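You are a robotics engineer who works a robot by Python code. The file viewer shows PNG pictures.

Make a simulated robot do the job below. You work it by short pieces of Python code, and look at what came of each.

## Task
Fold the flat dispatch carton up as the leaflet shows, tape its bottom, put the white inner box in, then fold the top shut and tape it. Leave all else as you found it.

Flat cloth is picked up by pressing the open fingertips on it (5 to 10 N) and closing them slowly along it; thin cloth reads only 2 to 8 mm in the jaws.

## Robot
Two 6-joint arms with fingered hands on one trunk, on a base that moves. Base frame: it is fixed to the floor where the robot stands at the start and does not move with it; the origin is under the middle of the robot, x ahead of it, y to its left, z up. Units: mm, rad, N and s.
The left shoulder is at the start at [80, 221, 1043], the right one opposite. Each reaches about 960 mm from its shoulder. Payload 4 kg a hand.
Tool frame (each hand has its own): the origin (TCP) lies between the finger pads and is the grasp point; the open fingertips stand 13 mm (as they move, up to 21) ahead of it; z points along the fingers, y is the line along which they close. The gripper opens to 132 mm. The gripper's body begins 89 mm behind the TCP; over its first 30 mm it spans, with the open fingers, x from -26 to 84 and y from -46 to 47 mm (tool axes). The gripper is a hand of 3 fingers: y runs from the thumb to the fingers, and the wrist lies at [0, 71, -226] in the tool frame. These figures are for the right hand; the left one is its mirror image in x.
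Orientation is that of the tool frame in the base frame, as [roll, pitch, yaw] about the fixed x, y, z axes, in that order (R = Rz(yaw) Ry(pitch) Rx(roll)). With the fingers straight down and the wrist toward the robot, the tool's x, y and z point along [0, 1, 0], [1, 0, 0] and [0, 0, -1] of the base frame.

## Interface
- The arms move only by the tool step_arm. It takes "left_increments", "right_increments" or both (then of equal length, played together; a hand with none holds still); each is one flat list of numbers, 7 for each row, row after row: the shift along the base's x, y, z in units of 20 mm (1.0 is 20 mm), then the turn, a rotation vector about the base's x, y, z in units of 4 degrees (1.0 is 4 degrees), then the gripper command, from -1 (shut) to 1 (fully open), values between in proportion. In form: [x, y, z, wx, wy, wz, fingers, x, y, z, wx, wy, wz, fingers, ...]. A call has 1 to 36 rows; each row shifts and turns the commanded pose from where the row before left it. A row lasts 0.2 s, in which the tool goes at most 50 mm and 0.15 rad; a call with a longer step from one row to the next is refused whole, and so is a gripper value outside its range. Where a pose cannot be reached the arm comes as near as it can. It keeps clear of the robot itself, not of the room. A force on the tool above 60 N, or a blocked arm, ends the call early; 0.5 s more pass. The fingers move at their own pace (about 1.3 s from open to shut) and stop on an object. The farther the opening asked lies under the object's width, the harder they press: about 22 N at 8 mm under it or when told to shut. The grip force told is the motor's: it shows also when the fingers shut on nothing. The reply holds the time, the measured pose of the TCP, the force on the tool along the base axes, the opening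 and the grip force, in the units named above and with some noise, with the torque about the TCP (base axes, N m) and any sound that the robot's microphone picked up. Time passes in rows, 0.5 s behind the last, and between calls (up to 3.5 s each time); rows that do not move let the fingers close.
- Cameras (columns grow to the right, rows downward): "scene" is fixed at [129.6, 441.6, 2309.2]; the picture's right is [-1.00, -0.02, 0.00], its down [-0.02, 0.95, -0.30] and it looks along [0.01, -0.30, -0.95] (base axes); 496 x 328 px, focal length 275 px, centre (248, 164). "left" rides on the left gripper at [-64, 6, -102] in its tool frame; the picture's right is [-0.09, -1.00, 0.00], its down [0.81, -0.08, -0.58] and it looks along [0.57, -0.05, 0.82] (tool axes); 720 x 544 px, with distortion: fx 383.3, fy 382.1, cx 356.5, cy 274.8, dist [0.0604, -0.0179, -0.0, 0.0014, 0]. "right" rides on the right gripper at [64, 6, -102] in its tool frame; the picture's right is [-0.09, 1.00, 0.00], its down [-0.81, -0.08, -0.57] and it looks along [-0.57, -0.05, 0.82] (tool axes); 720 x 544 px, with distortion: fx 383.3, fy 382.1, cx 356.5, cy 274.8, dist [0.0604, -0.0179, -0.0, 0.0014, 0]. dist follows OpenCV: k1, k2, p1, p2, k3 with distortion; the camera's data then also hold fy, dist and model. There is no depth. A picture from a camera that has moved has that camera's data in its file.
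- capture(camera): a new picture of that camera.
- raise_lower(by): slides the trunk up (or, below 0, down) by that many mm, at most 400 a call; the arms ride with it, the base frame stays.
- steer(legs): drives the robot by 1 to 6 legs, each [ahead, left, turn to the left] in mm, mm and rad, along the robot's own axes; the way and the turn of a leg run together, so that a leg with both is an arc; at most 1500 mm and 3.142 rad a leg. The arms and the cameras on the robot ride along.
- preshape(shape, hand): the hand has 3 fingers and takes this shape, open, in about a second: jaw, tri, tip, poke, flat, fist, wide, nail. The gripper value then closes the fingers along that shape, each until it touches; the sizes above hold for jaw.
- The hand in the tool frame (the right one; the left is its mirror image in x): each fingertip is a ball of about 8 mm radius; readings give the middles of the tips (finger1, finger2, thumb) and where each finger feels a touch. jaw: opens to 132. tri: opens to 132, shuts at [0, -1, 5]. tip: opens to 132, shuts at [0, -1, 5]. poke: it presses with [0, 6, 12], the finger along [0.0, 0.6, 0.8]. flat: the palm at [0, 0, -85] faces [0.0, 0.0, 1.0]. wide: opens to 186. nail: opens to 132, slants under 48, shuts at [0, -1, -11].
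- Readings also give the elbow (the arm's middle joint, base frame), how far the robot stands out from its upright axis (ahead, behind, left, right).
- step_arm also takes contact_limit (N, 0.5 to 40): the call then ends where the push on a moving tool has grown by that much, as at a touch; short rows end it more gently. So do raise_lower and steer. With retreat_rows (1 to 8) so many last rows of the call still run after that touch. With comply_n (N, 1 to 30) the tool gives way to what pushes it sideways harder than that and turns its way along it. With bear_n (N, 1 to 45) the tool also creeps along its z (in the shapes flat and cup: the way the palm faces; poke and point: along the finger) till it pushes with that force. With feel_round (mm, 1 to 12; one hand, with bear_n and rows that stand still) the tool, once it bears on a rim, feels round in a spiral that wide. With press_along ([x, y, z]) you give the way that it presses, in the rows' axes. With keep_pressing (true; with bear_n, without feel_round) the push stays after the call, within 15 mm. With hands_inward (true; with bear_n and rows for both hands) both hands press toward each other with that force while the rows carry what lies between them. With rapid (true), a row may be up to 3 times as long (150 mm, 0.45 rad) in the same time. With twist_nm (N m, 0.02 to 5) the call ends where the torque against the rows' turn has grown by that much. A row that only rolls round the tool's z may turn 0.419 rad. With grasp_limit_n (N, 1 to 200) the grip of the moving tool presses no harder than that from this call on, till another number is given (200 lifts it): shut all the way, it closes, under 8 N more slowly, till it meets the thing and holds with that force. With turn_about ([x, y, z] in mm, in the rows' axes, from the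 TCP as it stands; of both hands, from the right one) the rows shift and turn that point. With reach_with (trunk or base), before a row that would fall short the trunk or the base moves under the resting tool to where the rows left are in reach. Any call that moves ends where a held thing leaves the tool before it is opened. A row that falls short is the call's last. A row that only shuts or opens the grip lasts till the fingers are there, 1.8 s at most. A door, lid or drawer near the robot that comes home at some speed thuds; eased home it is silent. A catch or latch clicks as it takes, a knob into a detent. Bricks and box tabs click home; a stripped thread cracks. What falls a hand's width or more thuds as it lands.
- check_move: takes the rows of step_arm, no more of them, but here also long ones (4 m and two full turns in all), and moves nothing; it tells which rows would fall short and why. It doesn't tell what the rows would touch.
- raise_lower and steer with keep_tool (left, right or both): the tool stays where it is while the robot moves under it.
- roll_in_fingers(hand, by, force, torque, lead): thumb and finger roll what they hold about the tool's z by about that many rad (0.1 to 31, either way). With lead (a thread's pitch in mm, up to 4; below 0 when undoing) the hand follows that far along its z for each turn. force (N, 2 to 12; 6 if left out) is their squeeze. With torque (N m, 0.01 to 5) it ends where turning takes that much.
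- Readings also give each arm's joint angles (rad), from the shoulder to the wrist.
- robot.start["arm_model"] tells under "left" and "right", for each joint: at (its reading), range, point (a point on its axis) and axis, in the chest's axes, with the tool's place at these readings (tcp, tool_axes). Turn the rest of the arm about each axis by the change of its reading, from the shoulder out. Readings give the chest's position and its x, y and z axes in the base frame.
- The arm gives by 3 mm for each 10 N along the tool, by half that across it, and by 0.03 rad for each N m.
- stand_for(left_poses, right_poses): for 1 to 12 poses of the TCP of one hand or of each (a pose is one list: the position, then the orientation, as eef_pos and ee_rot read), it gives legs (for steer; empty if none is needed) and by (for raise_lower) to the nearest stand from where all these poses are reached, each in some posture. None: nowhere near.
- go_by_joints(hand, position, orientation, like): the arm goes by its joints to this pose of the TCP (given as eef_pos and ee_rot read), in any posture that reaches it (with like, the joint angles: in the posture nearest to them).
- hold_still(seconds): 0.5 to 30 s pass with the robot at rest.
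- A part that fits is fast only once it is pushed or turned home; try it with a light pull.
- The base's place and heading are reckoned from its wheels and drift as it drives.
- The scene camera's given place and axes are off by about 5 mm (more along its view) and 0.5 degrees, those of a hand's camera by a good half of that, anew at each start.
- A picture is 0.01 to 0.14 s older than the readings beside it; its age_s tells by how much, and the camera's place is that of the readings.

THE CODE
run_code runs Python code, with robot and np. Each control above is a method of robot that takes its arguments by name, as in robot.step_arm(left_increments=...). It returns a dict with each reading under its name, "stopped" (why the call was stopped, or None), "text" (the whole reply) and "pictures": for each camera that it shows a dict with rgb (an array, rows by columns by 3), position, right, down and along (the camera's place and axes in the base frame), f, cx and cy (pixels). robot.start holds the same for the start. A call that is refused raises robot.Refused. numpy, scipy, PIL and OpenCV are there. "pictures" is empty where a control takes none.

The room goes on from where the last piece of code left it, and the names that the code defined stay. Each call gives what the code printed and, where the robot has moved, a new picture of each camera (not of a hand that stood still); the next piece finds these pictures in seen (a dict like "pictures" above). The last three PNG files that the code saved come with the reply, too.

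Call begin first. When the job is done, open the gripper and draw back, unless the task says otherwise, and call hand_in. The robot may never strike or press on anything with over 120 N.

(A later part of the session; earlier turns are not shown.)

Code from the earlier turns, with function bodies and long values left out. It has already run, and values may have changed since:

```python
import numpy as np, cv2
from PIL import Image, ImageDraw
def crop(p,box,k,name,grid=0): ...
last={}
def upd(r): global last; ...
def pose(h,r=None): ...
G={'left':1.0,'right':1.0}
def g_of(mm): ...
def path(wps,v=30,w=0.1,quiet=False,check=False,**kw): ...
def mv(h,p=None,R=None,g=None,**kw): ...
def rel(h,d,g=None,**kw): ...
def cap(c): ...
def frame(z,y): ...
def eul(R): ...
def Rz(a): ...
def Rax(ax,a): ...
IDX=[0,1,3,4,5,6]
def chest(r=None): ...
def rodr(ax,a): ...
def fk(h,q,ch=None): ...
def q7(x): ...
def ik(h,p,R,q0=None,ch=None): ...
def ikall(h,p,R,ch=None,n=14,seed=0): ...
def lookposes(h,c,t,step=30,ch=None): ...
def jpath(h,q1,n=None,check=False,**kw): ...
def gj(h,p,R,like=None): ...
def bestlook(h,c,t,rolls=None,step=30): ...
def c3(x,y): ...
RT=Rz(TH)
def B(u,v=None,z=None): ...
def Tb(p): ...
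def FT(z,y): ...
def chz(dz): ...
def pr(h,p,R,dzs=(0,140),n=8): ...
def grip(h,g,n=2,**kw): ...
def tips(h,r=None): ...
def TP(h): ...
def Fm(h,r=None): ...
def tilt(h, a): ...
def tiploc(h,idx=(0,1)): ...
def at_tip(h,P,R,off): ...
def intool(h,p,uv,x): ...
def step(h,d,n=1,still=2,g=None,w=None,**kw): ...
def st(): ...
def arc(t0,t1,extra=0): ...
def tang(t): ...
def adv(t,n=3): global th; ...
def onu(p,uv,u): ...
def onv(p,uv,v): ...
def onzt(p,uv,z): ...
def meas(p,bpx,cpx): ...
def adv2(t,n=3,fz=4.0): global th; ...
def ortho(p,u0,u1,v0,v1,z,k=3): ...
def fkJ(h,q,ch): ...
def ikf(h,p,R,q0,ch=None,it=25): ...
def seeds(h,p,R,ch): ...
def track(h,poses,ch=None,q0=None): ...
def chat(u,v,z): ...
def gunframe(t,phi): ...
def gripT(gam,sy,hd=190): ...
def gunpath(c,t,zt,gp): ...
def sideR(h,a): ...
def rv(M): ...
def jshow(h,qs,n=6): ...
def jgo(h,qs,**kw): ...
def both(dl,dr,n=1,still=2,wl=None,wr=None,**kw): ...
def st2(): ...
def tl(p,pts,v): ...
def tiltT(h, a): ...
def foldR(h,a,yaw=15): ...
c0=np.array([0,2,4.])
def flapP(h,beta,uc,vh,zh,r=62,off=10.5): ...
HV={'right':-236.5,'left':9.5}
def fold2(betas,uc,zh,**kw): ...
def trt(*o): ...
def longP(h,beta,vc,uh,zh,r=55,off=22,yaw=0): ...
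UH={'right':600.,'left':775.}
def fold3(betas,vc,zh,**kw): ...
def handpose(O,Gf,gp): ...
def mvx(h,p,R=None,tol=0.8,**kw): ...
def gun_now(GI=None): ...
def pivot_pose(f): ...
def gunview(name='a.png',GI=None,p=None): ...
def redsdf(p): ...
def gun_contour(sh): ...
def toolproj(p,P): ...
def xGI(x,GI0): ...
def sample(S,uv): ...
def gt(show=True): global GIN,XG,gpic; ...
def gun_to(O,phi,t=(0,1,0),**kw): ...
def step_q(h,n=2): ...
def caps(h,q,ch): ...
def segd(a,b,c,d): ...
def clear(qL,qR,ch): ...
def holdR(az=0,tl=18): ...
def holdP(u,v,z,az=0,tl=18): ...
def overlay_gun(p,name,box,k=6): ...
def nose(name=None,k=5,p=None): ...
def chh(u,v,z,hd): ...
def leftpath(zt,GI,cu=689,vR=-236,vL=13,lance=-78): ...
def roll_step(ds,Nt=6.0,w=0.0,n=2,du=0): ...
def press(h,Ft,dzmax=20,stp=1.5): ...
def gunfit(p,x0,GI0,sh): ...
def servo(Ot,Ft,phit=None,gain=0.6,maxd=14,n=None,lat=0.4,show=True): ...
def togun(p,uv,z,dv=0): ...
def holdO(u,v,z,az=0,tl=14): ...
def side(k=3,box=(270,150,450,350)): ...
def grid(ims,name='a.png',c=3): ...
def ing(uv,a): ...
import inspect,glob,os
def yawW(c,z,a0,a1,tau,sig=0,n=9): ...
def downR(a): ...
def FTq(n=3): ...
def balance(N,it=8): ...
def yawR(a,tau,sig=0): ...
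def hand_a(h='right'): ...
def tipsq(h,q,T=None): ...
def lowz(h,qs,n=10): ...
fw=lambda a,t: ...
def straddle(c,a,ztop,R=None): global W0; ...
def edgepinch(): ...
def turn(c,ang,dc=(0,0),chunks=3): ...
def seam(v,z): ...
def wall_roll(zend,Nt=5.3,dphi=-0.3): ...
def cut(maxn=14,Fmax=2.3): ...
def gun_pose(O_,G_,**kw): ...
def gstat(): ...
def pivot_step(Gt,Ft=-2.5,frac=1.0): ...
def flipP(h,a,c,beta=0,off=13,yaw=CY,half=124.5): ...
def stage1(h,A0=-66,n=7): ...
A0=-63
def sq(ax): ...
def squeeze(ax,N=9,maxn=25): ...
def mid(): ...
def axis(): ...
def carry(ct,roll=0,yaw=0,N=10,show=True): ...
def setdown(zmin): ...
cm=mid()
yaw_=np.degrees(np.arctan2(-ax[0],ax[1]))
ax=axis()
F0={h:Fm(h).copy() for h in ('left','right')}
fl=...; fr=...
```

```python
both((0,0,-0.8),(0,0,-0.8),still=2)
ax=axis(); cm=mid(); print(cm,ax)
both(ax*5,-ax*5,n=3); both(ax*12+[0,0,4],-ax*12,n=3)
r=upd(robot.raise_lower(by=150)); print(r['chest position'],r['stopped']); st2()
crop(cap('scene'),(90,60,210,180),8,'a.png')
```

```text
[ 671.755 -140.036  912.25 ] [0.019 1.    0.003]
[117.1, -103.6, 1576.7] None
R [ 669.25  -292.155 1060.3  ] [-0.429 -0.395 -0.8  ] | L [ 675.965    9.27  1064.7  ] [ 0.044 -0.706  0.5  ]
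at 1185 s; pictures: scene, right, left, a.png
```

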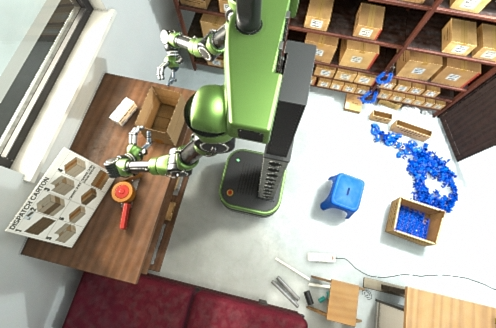

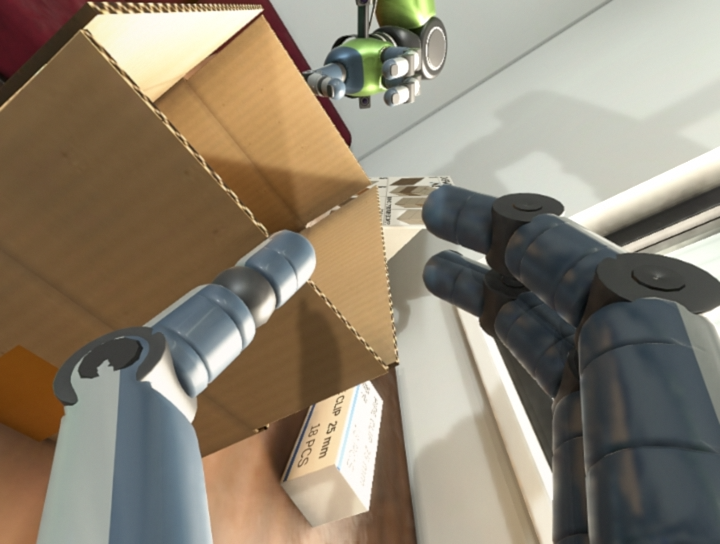

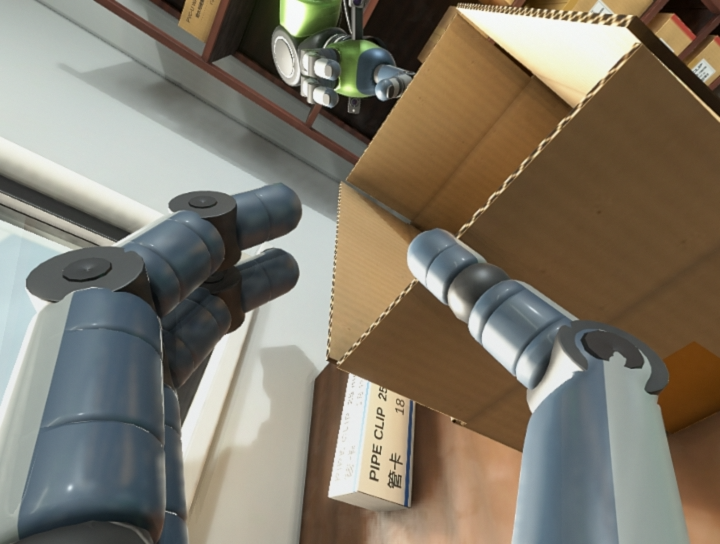

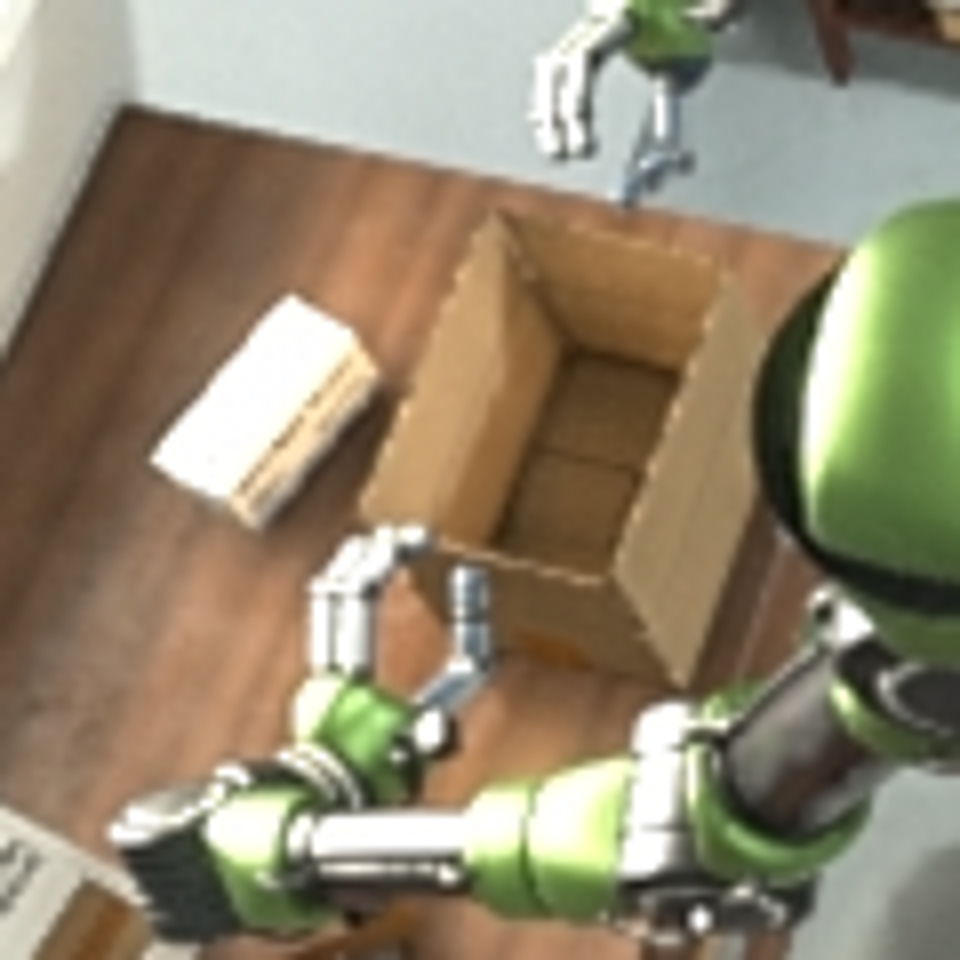

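```python
def boxR(a,tl): return RT@Rz(a)@Rax((0,1,0),tl)@frame((0,0,-1),(1,0,0))
def armclear(h,q,ch,lo=(583,-265,839),hi=(761,-15,1031)):
    best=999
    for a,b,r_ in caps(h,q,ch)[:3]:
        for t in np.linspace(0,1,12):
            x=Tb(a+(b-a)*t); d=np.linalg.norm(np.maximum(0,np.maximum(np.array(lo)-x,x-np.array(hi))))-r_; best=min(best,d)
    return round(best)
print((RT.T@boxR(162,8))[:,2])
for cz in (1300,1350,1400):
  ch=chat(134,-76,cz)
  for tl_ in (0,6,12):
    s_=''
    for P in [(B(939,-150,878),boxR(162,tl_)),(B(939,-150,950),boxR(162,tl_)),(B(900,-150,1085),boxR(162,tl_)),(B(672,-140,1085),boxR(180,tl_)),(B(672,-140,885),boxR(180,tl_))]:
        q,e,m=ikf('right',*P,[-.3,.5,0,1.0,-.3,-1.1,-2.5],ch,40); s_+=' | e%.0f m%.2f j3 %.2f j5 %.2f c%d'%(e,m,q[3],q[5],armclear('right',q,ch))
    print(cz,tl_,s_)
```

```text
[ 0.132 -0.043 -0.99 ]
1300 0  | e0 m0.21 j3 0.56 j5 -1.01 c34 | e0 m0.41 j3 0.76 j5 -1.20 c56 | e0 m0.32 j3 1.14 j5 -1.57 c61 | e0 m-0.03 j3 2.11 j5 -2.04 c69 | e0 m0.17 j3 1.96 j5 -1.53 c-50
1300 6  | e0 m0.41 j3 0.76 j5 -1.01 c15 | e0 m0.47 j3 0.92 j5 -1.18 c38 | e0 m0.32 j3 1.25 j5 -1.53 c46 | e0 m0.03 j3 2.18 j5 -1.96 c79 | e0 m0.19 j3 2.02 j5 -1.43 c-50
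1300 12  | e0 m0.54 j3 0.89 j5 -0.98 c-5 | e0 m0.49 j3 1.04 j5 -1.14 c18 | e0 m0.33 j3 1.35 j5 -1.47 c37 | e0 m0.03 j3 2.25 j5 -1.87 c91 | e0 m0.22 j3 2.07 j5 -1.32 c-50
1350 0  | e4 m-0.37 j3 -0.02 j5 -0.67 c64 | e0 m0.29 j3 0.64 j5 -1.07 c98 | e0 m0.35 j3 1.13 j5 -1.50 c89 | e0 m0.07 j3 2.10 j5 -1.92 c98 | e0 m0.20 j3 1.88 j5 -1.39 c-50
1350 6  | e0 m0.20 j3 0.55 j5 -0.86 c31 | e0 m0.47 j3 0.82 j5 -1.07 c72 | e0 m0.36 j3 1.24 j5 -1.45 c75 | e0 m0.07 j3 2.17 j5 -1.84 c108 | e0 m0.23 j3 1.93 j5 -1.29 c-50
1350 12  | e0 m0.38 j3 0.73 j5 -0.85 c11 | e0 m0.56 j3 0.94 j5 -1.03 c52 | e0 m0.37 j3 1.34 j5 -1.39 c67 | e0 m0.08 j3 2.23 j5 -1.74 c112 | e0 m0.28 j3 1.97 j5 -1.18 c-50
1400 0  | e52 m-0.10 j3 0.25 j5 -0.73 c61 | e0 m0.03 j3 0.38 j5 -0.89 c117 | e0 m0.39 j3 1.10 j5 -1.41 c121 | e0 m0.10 j3 2.08 j5 -1.80 c114 | e0 m0.24 j3 1.78 j5 -1.26 c-50
1400 6  | e10 m-0.60 j3 -0.25 j5 -0.46 c45 | e0 m0.31 j3 0.66 j5 -0.93 c95 | e0 m0.40 j3 1.21 j5 -1.36 c108 | e0 m0.11 j3 2.14 j5 -1.70 c113 | e0 m0.28 j3 1.83 j5 -1.15 c-50
1400 12  | e0 m0.04 j3 0.39 j5 -0.67 c25 | e0 m0.46 j3 0.81 j5 -0.91 c78 | e0 m0.42 j3 1.30 j5 -1.30 c100 | e0 m0.12 j3 2.20 j5 -1.60 c112 | e0 m0.34 j3 1.86 j5 -1.04 c-50
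at 1185 s; pictures: none, as the robot has not moved
```

```python
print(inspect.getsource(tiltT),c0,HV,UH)
ch=chest(); ch13=chat(134,-76,1300)
qLp,e,m=ikf('left',B(600,220,1300),foldR('left',35),[0.5,0.2,0,1.9,1.5,-1.7,2.1]); print(qLp.round(2),e,m)
qRb,e,m=ikf('right',B(920,-150,1060),boxR(162,0),[-.3,.5,0,1.0,-.3,-1.1,-2.5],ch13); print(qRb.round(2),e,m)
qL0,e,m=ikf('left',pose('left')[0]+B(0,70,0),pose('left')[1],last['left_joint angles']); print(qL0.round(2),e,m); qL0[5]=max(qL0[5],-1.95)
print(last['left_joint angles'],last['right_joint angles'])
jshow('left',[qLp],9); print(); jshow('right',[qRb],9)
```

```text
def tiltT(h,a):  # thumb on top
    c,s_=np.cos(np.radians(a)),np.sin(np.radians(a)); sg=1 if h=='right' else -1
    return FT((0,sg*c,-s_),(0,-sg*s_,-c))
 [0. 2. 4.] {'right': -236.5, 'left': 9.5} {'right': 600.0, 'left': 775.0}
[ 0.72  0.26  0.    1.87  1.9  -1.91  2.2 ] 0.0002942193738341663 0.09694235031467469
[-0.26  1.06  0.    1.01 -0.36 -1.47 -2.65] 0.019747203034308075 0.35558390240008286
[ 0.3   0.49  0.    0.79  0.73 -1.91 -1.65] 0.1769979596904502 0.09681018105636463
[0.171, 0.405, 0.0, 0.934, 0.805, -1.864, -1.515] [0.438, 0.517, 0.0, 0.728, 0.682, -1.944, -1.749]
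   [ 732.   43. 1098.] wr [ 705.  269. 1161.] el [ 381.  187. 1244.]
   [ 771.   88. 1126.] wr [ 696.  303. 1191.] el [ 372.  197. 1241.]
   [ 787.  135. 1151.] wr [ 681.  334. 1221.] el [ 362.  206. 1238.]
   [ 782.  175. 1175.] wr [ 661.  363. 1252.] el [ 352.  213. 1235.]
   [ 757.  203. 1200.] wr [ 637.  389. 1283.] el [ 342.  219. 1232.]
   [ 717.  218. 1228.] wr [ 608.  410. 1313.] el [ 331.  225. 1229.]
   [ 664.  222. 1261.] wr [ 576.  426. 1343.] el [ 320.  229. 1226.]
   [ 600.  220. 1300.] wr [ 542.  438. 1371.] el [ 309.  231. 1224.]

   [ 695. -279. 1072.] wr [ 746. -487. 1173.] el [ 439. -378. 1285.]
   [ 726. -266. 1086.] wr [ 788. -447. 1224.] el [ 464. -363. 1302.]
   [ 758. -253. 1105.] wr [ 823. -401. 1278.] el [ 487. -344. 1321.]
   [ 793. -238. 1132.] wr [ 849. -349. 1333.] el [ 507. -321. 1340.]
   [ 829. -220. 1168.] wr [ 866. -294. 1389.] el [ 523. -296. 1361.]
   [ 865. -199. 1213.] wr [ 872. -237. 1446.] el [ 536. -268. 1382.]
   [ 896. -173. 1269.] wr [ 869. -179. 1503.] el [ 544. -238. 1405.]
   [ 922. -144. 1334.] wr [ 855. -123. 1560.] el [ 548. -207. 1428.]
at 1185 s; pictures: none, as the robot has not moved
```

```python
q=np.array(last['right_joint angles']); q1=q+[0.04,0.12,0,0,0,0.05,0]
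G['left']=-1.0; G['right']=g_of(100)
ok=jgo('left',[qLp]) and jgo('right',[q1,qRb])
if ok:
    r=upd(robot.raise_lower(by=1300-last['chest position'][2])); print(r['chest position'],r['stopped']); st2()
    p=cap('right'); ortho(p,840,1040,-280,-20,897,4).save('a.png')
```

```text
left at [ 599.209  221.617 1302.2  ] [0.721, 0.258, 0.0, 1.878, 1.913, -1.911, 2.217]
right at [ 918.326 -142.741 1334.   ] [-0.258, 1.047, 0.0, 1.051, -0.363, -1.492, -2.653]
[115.9, -101.4, 1302.6] None
R [ 917.158 -144.004 1057.1  ] [ 0.493 -0.408 -0.3  ] | L [ 597.203  222.427 1026.7  ] [-0.746  0.152  0.3  ]
at 1202 s; pictures: scene, right, left, a.png
```

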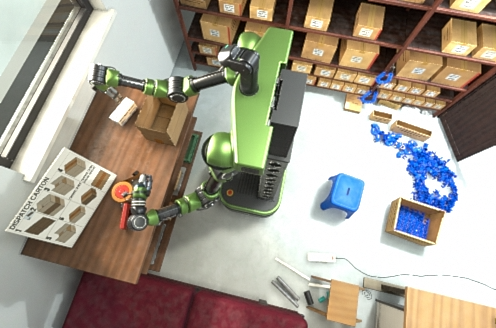

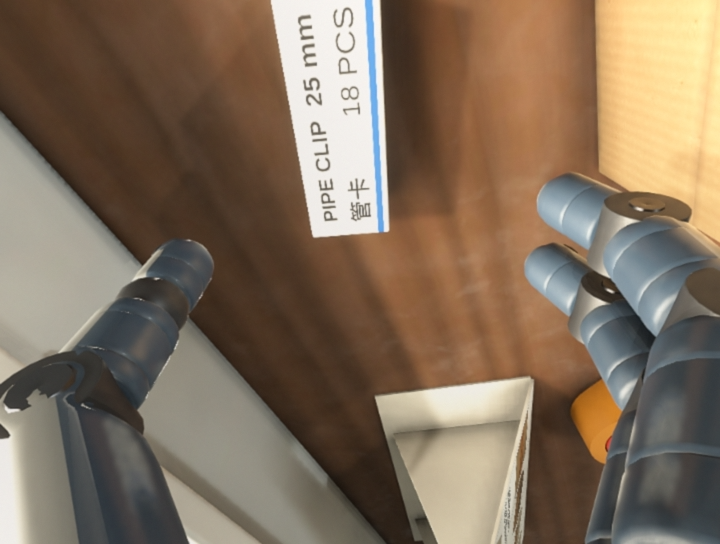

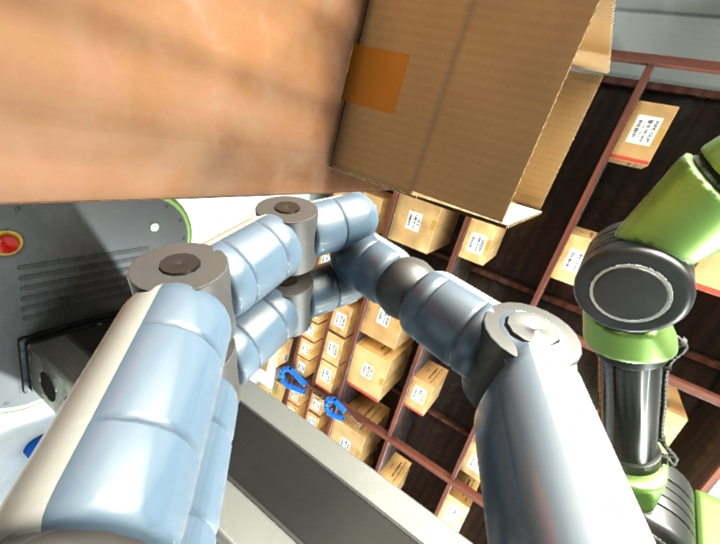

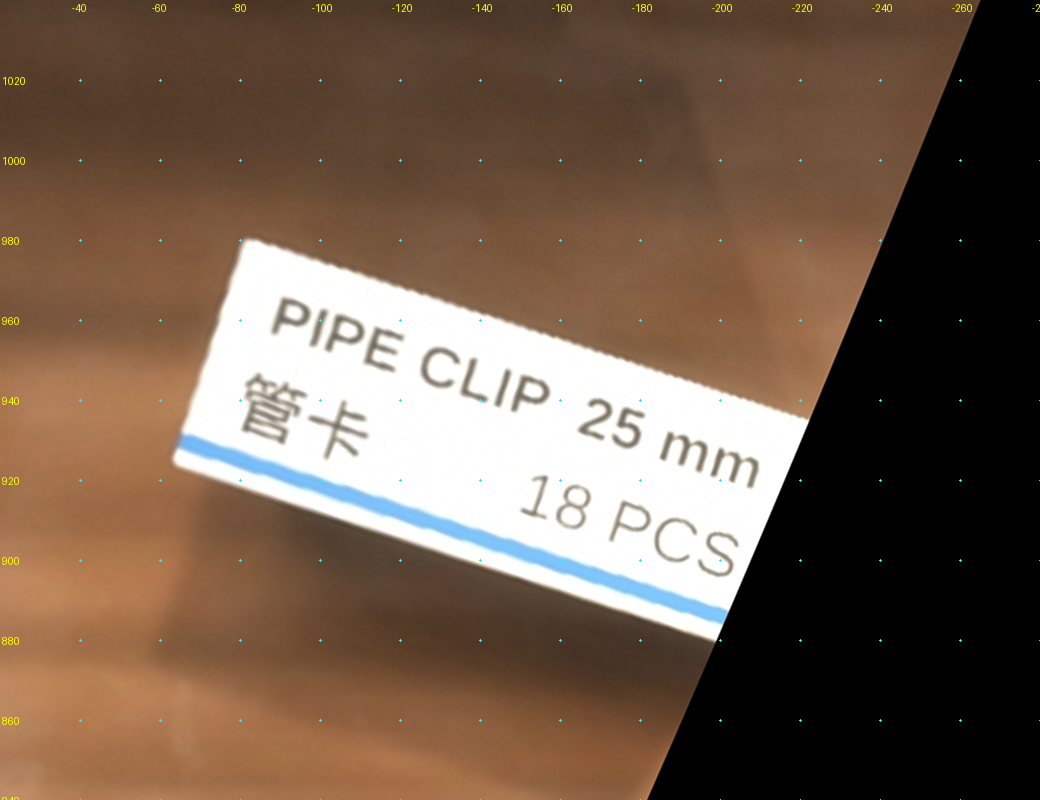

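```python
Rb=boxR(162.1,0)
mvx('right',B(932,-146,960),Rb); step_q('right',3); FR0=Fm('right').copy()
r=mv('right',B(932,-146,880),Rb,v=10,contact_limit=4); print(last['right_joint angles'])
a_=cap('right')
if not r['stopped']:
    r=step('right',(0,0,0),still=8,g=-1,grasp_limit_n=16); print(r['right_opening'],r['right_finger_force'],Fm('right')-FR0,last.get('right_touch'))
Image.fromarray(a_['rgb']).save('a.png')
```

```text
right pos [ 883.7 -333.   879.5] rot [-3.142 -0.001 -2.085] F [0.2, 0.4, 0.5] open 102.0 gf 0.0
  > right joints allow a turn about the tool's z of: [0.349, -0.349]
  > stops so far: 1
[-0.248, 0.946, 0.0, 0.717, -0.403, -1.079, -2.489]
52.1 16.0 [ 0.141  0.305 -0.38 ] [[11.9, 28.6, 5.3], [-11.0, 28.1, 4.6], [-0.2, -29.1, 4.3]]
at 1214 s; pictures: scene, right, a.png
```

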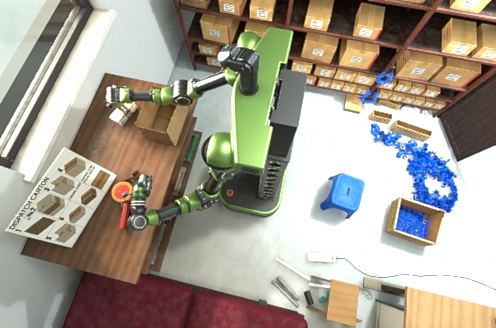

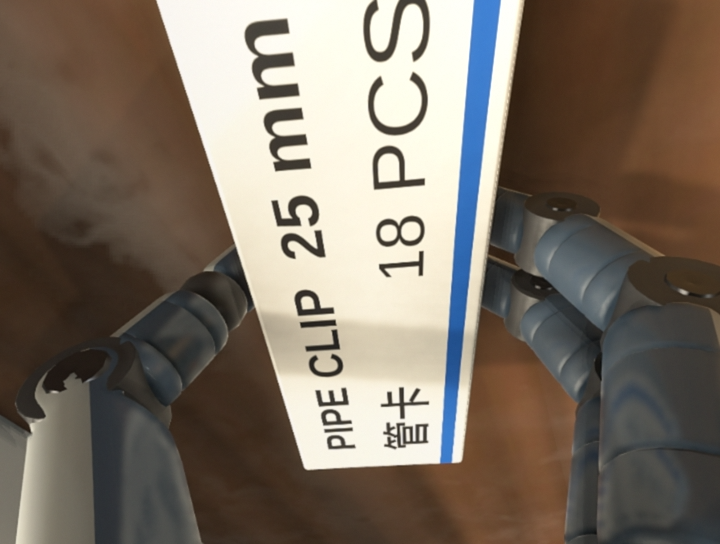

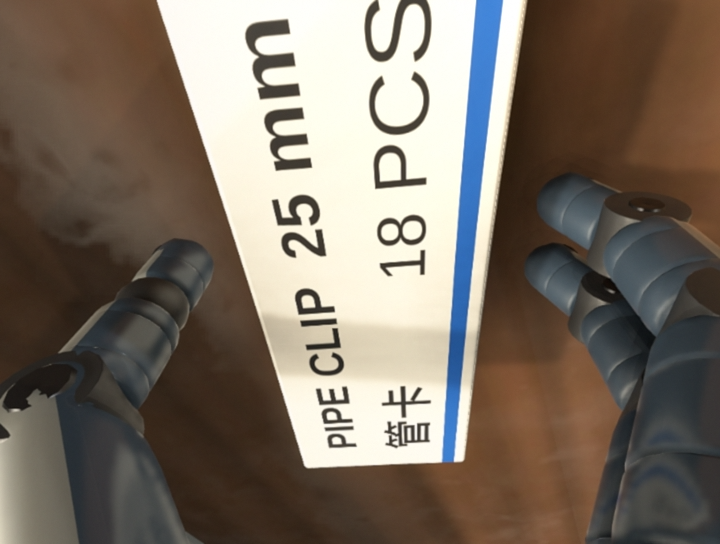

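```python
step('right',(0,0,18),n=3,still=5); FB=Fm('right').copy(); print('weight',FB-FR0,last['right_opening'])
r=upd(robot.raise_lower(by=205)); print(r['chest position'],r['stopped'],TP('right'))
ch=chest()
for P in [(B(676,-140,1100),boxR(179,0)),(B(676,-140,888),boxR(179,0))]:
    q,e,m=ikf('right',*P,last['right_joint angles']); print(q.round(2),e,m)
r=mv('right',B(676,-140,1100),boxR(179,0),v=18,w=0.06)
p=cap('right'); ortho(p,540,820,-300,20,1031,3).save('a.png')
```

```text
weight [ 0.119  0.311 -1.62 ] 52.1
[118.3, -100.3, 1503.0] None [ 932.087 -147.55  1101.9  ]
[-0.37  0.24  0.    1.98 -0.25 -1.56 -2.83] 0.0013363787272260817 0.17309739266674873
[-0.37  0.11  0.    1.52 -0.3  -0.98 -2.66] 0.022048527008105955 0.34302450659636063
right pos [ 632.4 -273.6 1101.6] rot [-3.141 -0.001 -1.797] F [0.4, 0.3, -0.6] open 51.9 gf 16.0
  > right joints allow a turn about the tool's z of: [1.047, -0.175]
  > stops so far: 1
at 1222 s; pictures: scene, right, left, a.png
```

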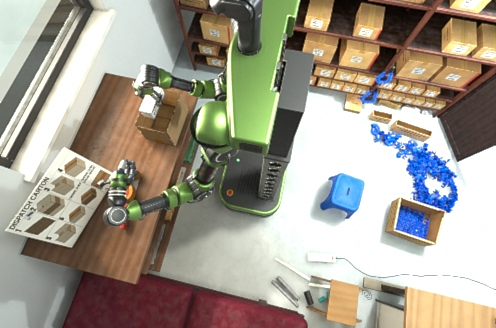

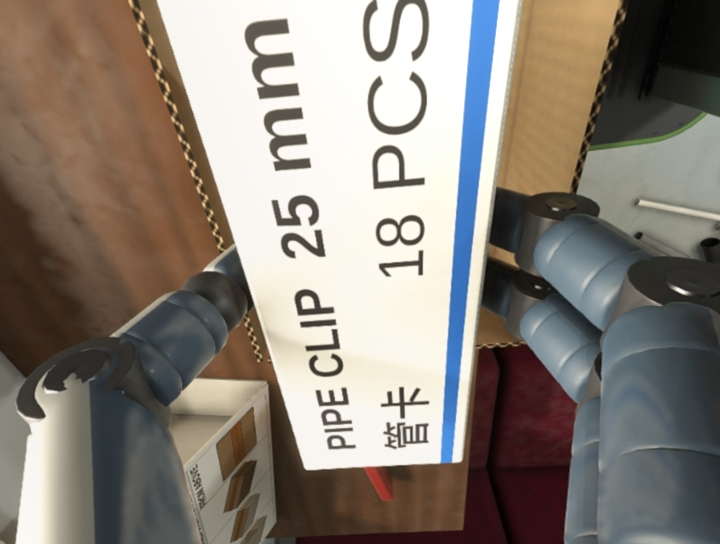

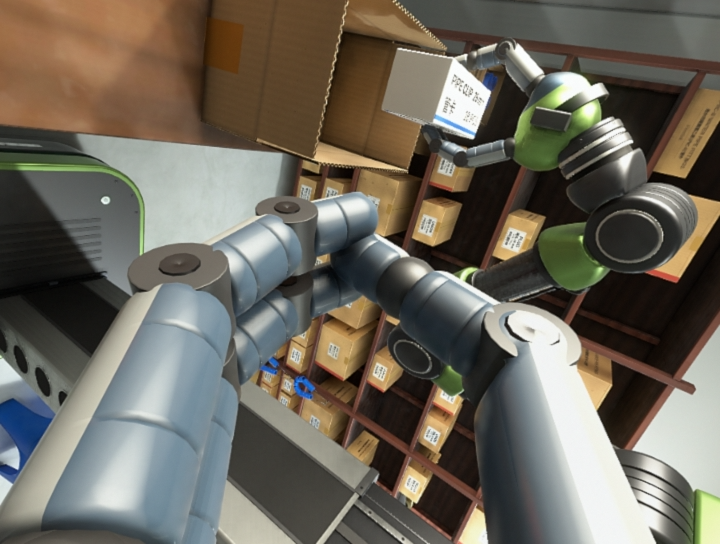

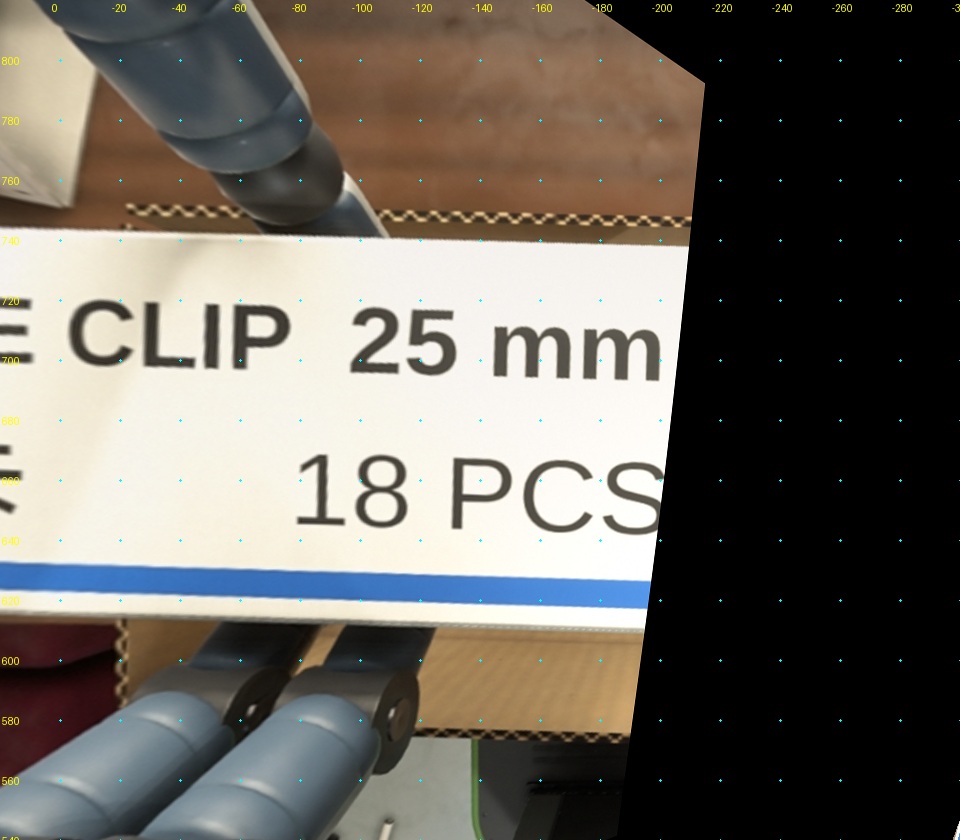

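```python
Rb=boxR(178.7,0)
mvx('right',B(667,-142,1090),Rb)
r=mv('right',B(667,-142,910),Rb,v=12,contact_limit=3); step_q('right',3); print(Fm('right')-FB)
a_=cap('left')
if not r['stopped']:
    for k in range(20):
        step('right',(0,0,-2),still=3); F=Fm('right')-FB; print(TP('right')[2].round(1),F.round(1),end=' | ')
        if F[2]>1.8: break
Image.fromarray(cap('left')['rgb']).save('a.png')
```

```text
right pos [ 622.9 -274.8  909.3] rot [ 3.141 -0.001 -1.797] F [-0.5, -0.8, -2.6] open 51.9 gf 16.3
  > right joints allow a turn about the tool's z of: [1.745, -0.175]
  > stops so far: 1
[-0.112  0.048 -0.37 ]
907.1 [-0.2 -0.  -0.1] | 905.0 [ 0.1 -0.1 -0.2] | 902.3 [ 0.1 -0.2 -0.1] | 902.2 [ 0.2 -0.3 -0.3] | 899.9 [ 0.2  0.  -0.4] | 897.3 [-0.3 -0.1 -0.5] | 894.2 [ 0.1 -0.  -0.2] | 892.6 [-0.  -0.1 -0.8] | 892.4 [-0.1 -0.1 -0.1] | 889.1 [ 0.2 -0.1 -0.3] | 888.3 [ 0.1  0.2 -0.3] | 887.3 [-0.5  0.3  2.9] |
at 1244 s; pictures: scene, right, a.png
```

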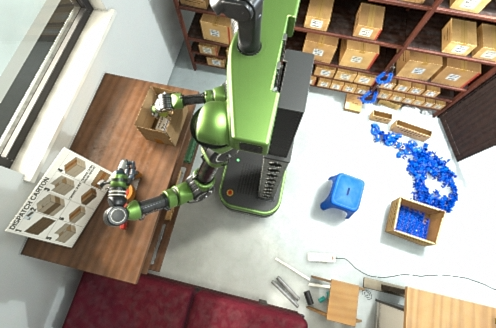

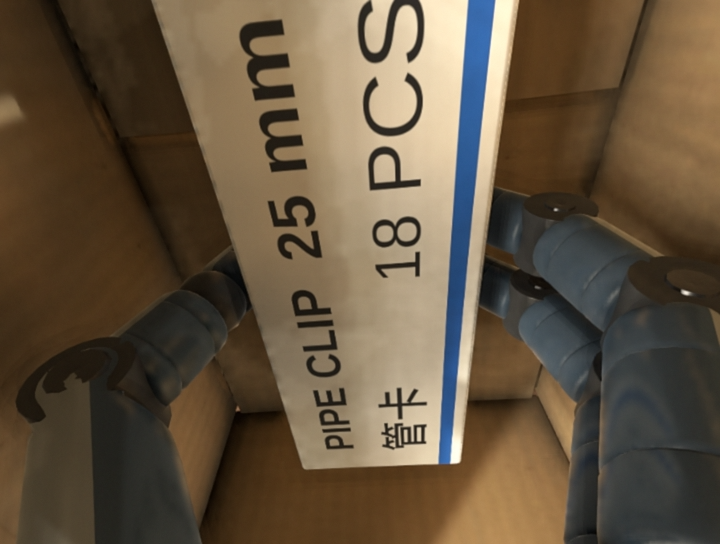

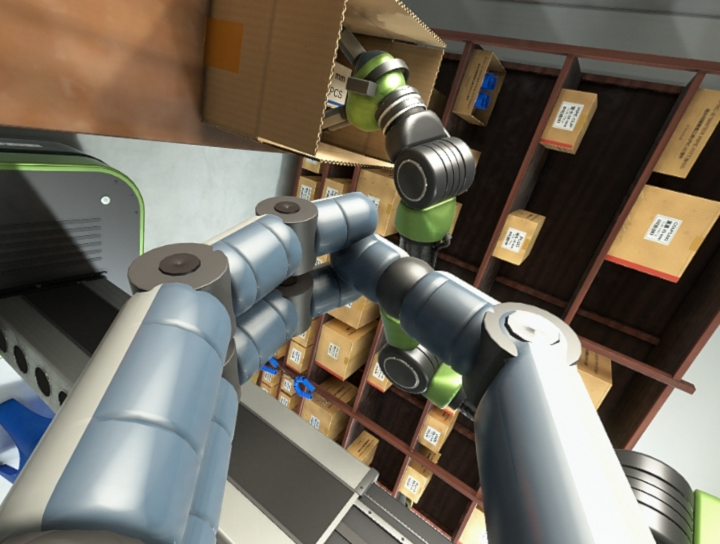

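```python
step('right',(0,0,0),still=5,g=g_of(76)); print(last['right_opening'],Fm('right'))
r=mv('right',pose('right')[0]+[0,0,200],v=15,grasp_limit_n=200)
step('right',(0,-30,30),n=3,still=5,g=1.0)
p=cap('right'); ortho(p,540,820,-300,20,1031,3).save('a.png')
```

```text
75.5 [-0.02  -0.004  0.76 ]
right pos [ 625.2 -275.2 1085.5] rot [-3.141 -0.001 -1.797] F [0.1, -0.6, 0.2] open 75.6 gf 0.1
  > right joints allow a turn about the tool's z of: [1.047, -0.175]
  > stops so far: 1
at 1251 s; pictures: scene, right, a.png
```

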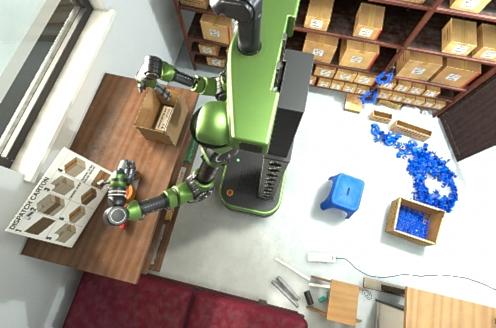

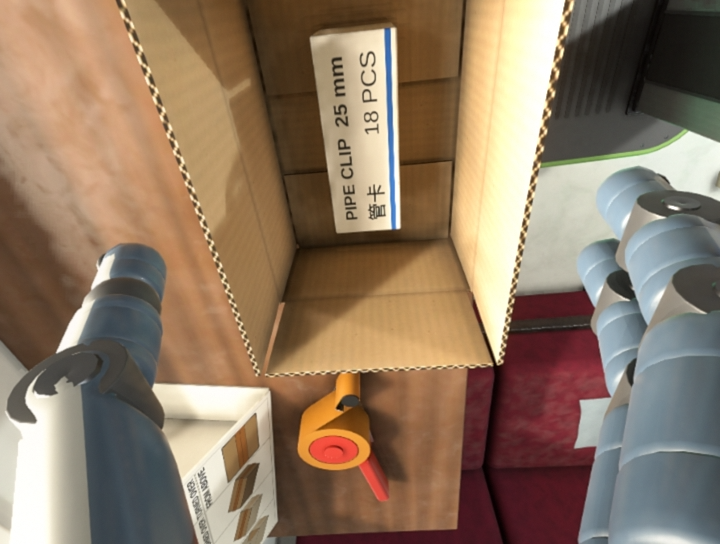

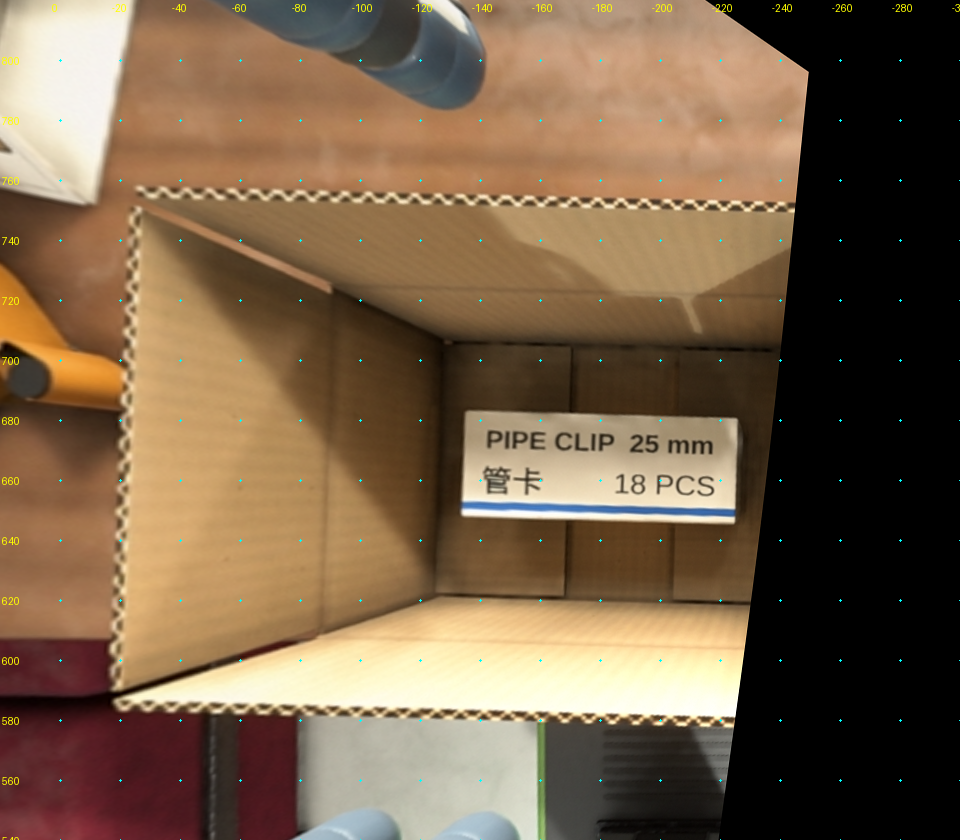

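```python
print(onv(p,(380,296),-22.5).round(1),onv(p,(380,243),-24).round(1),onu(p,(254,220),753).round(1),onu(p,(476,200),583).round(1))
HV={'right':-267.0,'left':-21.0}; UC=669.; ZH=939.
print([ (k,globals()[k]) for k in ('uc','zh','vc') if k in globals()])
for cz in (1360,1385,1420):
  ch=chat(134,-76,cz)
  for h in HV:
    W=[flapP(h,b,UC,HV[h],ZH) for b in (-25,0,20,45,70,90,112)]
    m,Q=track(h,W,ch,[0.4,0.2,0,1.6,1.5,-1.7,2.1]); print(cz,h,round(m,2),Q[0][IDX].round(2),Q[-1][IDX].round(2),Q[:,5].min().round(2))
  UH={'right':582.,'left':755.}
  for h in UH:
    W=[longP(h,b,-144+(-10 if h=='right' else 10),UH[h],ZH+4) for b in (-15,0,30,60,90)]
    m,Q=track(h,W,ch,[0.4,0.2,0,1.6,1.5,-1.7,2.1]); print(cz,'long',h,round(m,2),Q[0][IDX].round(2),Q[-1][IDX].round(2))
```

```text
[664.2 -22.5 948.1] [659.7 -24.  858. ] [ 753.  -111.6  954.2] [ 583.  -100.9  938.3]
[]
1360 right 0.22 [ 0.52  0.22  1.64  1.73 -1.79  1.89] [ 0.12  0.17  1.86  1.06 -1.68  2.04] -1.79
1360 left 0.5 [ 0.22  0.09  1.81  1.64 -1.5   1.9 ] [-0.2   0.18  1.84  0.91 -1.43  2.2 ] -1.5
1360 long right 0.18 [ 0.13 -0.02  2.16  1.42 -1.82  2.11] [ 0.11  0.17  1.82  1.37 -1.77  1.96]
1360 long left 0.48 [-0.16  0.62  1.24  1.28 -1.5   1.89] [-0.18  0.34  1.57  1.26 -1.49  1.96]
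1385 right 0.21 [ 0.52  0.21  1.58  1.71 -1.8   1.82] [ 0.12  0.14  1.81  1.05 -1.64  1.98] -1.8
1385 left 0.5 [ 0.22  0.08  1.75  1.64 -1.51  1.83] [-0.2   0.16  1.8   0.92 -1.39  2.14] -1.51
1385 long right 0.2 [ 0.13 -0.05  2.12  1.4  -1.81  2.03] [ 0.11  0.15  1.77  1.36 -1.76  1.89]
1385 long left 0.5 [-0.16  0.6   1.19  1.28 -1.48  1.83] [-0.18  0.33  1.52  1.27 -1.47  1.89]
1420 right 0.2 [ 0.52  0.21  1.49  1.69 -1.81  1.72] [ 0.12  0.12  1.74  1.05 -1.59  1.89] -1.81
1420 left 0.49 [ 0.22  0.07  1.66  1.65 -1.52  1.73] [-0.2   0.14  1.72  0.94 -1.33  2.06] -1.52
1420 long right 0.22 [ 0.13 -0.08  2.04  1.37 -1.79  1.92] [ 0.11  0.13  1.69  1.34 -1.73  1.79]
1420 long left 0.53 [-0.16  0.6   1.1   1.29 -1.46  1.74] [-0.18  0.32  1.43  1.28 -1.44  1.8 ]
at 1251 s; pictures: none, as the robot has not moved
```

```python
ZH=940.; ch=chat(134,-76,1385)
def outP(h,d=30): P=flapP(h,0,UC,HV[h],ZH); sg=1 if h=='right' else -1; return (P[0]+B(0,-sg*d,0),P[1])
QF={h:ikf(h,*outP(h,35),[0.4,0.2,0,1.6,1.5,-1.7,2.1],ch)[0] for h in HV}; print(QF)
step('right',(0,-20,20),n=2,still=8,g=-1.0)
qmid=(np.array(last['right_joint angles'])+QF['right'])/2+[0.1,0.12,0,0,0,0,0]
jshow('right',[qmid,QF['right']],6); jshow('left',[QF['left']],4)
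```

```text
{'right': array([ 0.534,  0.229,  0.   ,  1.591,  1.725, -1.811,  1.853]), 'left': array([ 0.244,  0.091,  0.   ,  1.768,  1.648, -1.529,  1.859])}
   [ 680. -158. 1143.] wr [ 617. -228. 1359.] el [ 346. -274. 1153.]
   [ 706. -139. 1169.] wr [ 636. -267. 1355.] el [ 355. -287. 1156.]
   [ 743. -147. 1206.] wr [ 650. -310. 1350.] el [ 363. -301. 1160.]
   [ 783. -182. 1239.] wr [ 660. -354. 1345.] el [ 370. -317. 1163.]
   [ 816. -239. 1258.] wr [ 665. -401. 1340.] el [ 375. -334. 1167.]
   [ 821. -275. 1230.] wr [ 661. -429. 1312.] el [ 364. -341. 1163.]
   [ 809. -304. 1189.] wr [ 655. -456. 1284.] el [ 353. -347. 1159.]
   [ 776. -317. 1149.] wr [ 644. -482. 1255.] el [ 342. -352. 1155.]
   [ 728. -316. 1124.] wr [ 631. -506. 1226.] el [ 331. -355. 1152.]
   [ 670. -310. 1125.] wr [ 614. -528. 1197.] el [ 319. -358. 1149.]
   [ 634.  160. 1205.] wr [ 575.  380. 1268.] el [ 305.  206. 1145.]
   [ 658.   95. 1168.] wr [ 598.  315. 1232.] el [ 294.  182. 1140.]
   [ 667.   31. 1124.] wr [ 607.  248. 1196.] el [ 279.  163. 1135.]
at 1254 s; pictures: scene, right
```

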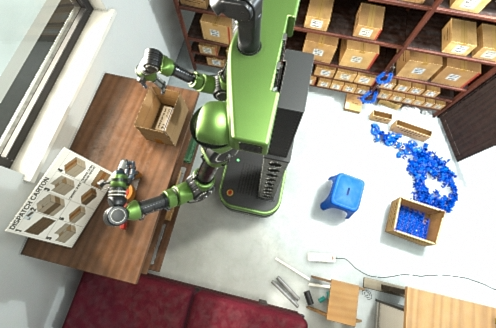

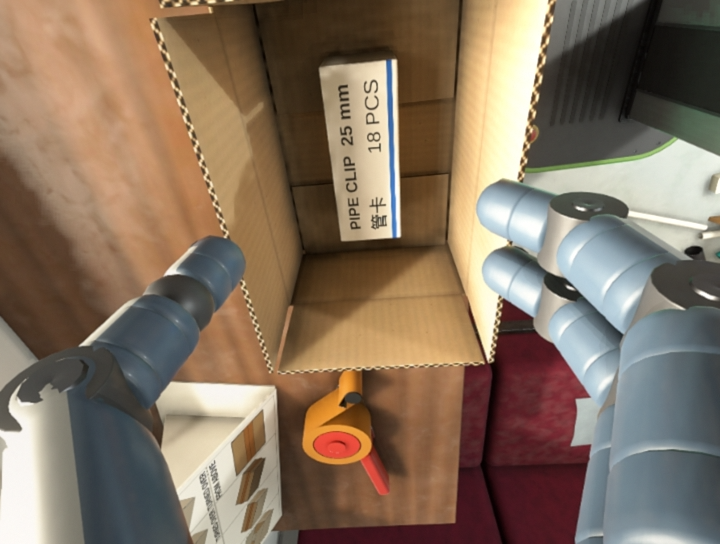

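```python
print(last['right_opening'],last['right_finger_force'],last['right_fingertips'],last.get('right_touch'),G)
step_q('right',8); print(last['right_opening'],last['right_finger_force'],last['right_fingertips'],last.get('right_touch'))
```

```text
78.0 0.0 [[11.6, 41.4, 4.4], [-11.6, 46.0, 5.5], [-0.3, -49.9, 5.2]] None {'left': -1.0, 'right': -1.0}
0.0 22.5 [[12.0, 0.7, 2.8], [-12.6, 1.5, 3.2], [-0.1, -1.6, 1.4]] None
at 1257 s; pictures: scene, right
```

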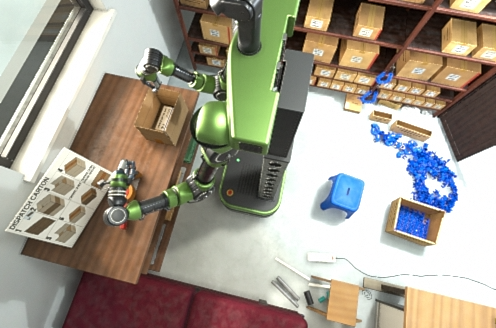

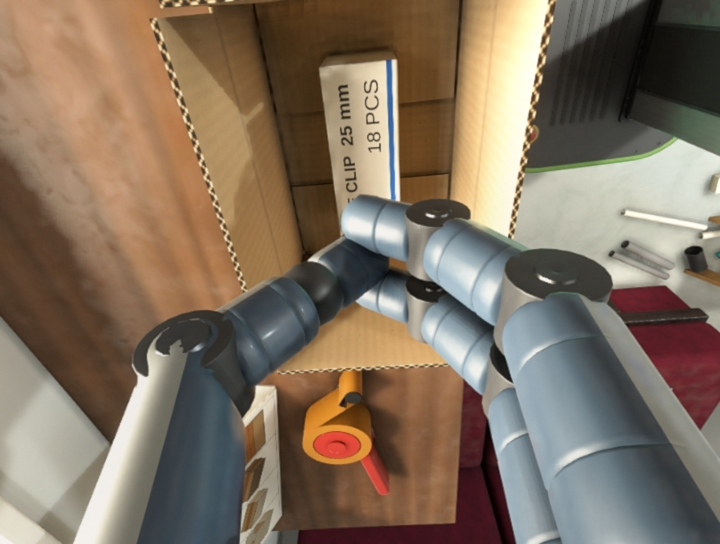

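```python
ok=jgo('right',[qmid,QF['right']]) and jgo('left',[QF['left']])
if ok:
    r=upd(robot.raise_lower(by=1385-last['chest position'][2])); print(r['chest position'],r['stopped'])
    path({h:[outP(h,12)] for h in HV},v=12,quiet=True); both((0,0,0),(0,0,0),still=3); st2()
    F0={h:Fm(h).copy() for h in HV}
```

```text
right at [ 670.439 -308.248 1125.2  ] [0.534, 0.227, 0.0, 1.602, 1.724, -1.812, 1.857]
left at [ 665.874   30.872 1125.   ] [0.25, 0.08, 0.0, 1.789, 1.649, -1.527, 1.868]
[116.0, -102.8, 1386.8] None
R [ 668.757 -291.746 1003.8  ] [-0.125 -0.036  0.29 ] | L [ 668.351    4.119 1004.7  ] [0.141 0.009 0.21 ]
at 1278 s; pictures: scene, right, left
```

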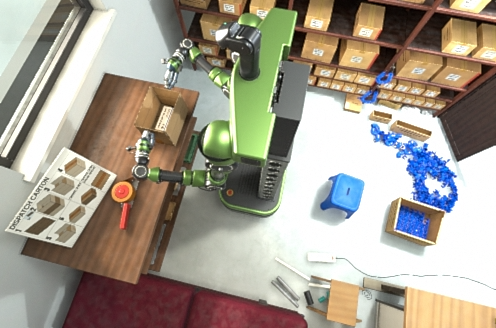

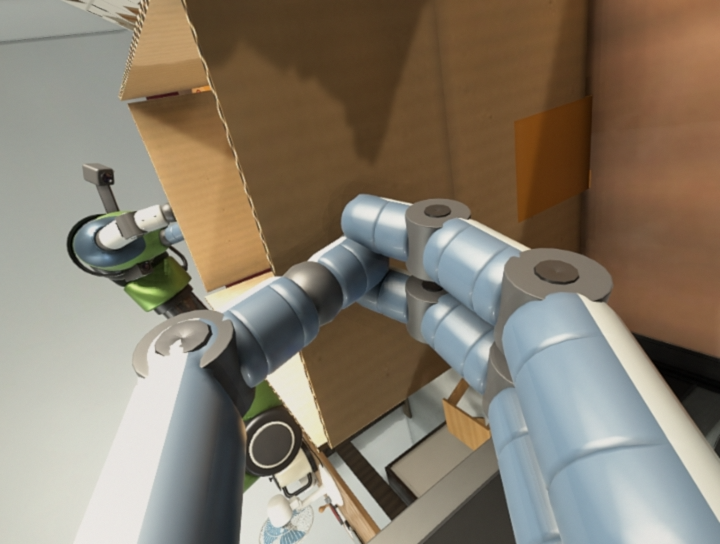

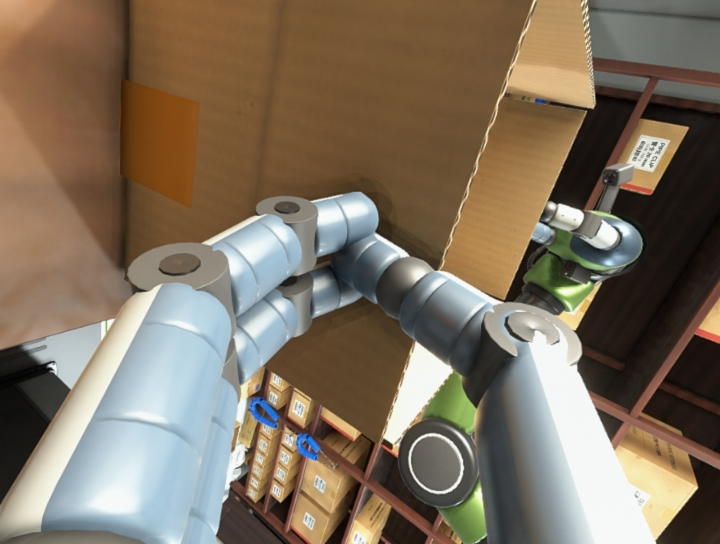

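```python
pL,pR=seen['left'],seen['right']
print([onv(pL,uv,-19).round(0).tolist() for uv in ((268,120),(125,130),(480,150),(383,437))],[onv(pR,uv,-268).round(0).tolist() for uv in ((447,130),(588,150),(232,150),(330,447))])
for bs in ((0,8),(16,24),(33,42),(51,60)):
    r=fold2(bs,UC,ZH,v=8,w=0.05,quiet=True); both((0,0,0),(0,0,0),still=2)
    print(bs[-1],[(Fm(h)-F0[h]).round(1) for h in ('left','right')],[[int(t is not None) for t in (last.get(h+'_touch') or [None]*3)] for h in ('left','right')])
    if max(np.linalg.norm(Fm(h)-F0[h]) for h in HV)>12: break
```

```text
[[698.0, -19.0, 938.0], [670.0, -19.0, 838.0], [708.0, -19.0, 1024.0], [592.0, -19.0, 1026.0]] [[696.0, -268.0, 939.0], [663.0, -268.0, 842.0], [709.0, -268.0, 1025.0], [590.0, -268.0, 1027.0]]
8 [array([-0.1,  3.1, -0.5]), array([-0.1, -2.7, -0.6])] [[0, 0, 0], [0, 0, 0]]
24 [array([-0.6,  4.5,  0.5]), array([ 0.9, -4.4,  0.2])] [[0, 0, 0], [0, 0, 0]]
42 [array([0.1, 3.8, 1.5]), array([-0.1, -3.3,  1.3])] [[0, 0, 0], [0, 0, 0]]
60 [array([-0.2,  2.2,  2.3]), array([-0.2, -2.5,  2. ])] [[0, 0, 0], [0, 0, 0]]
at 1286 s; pictures: scene, right, left
```

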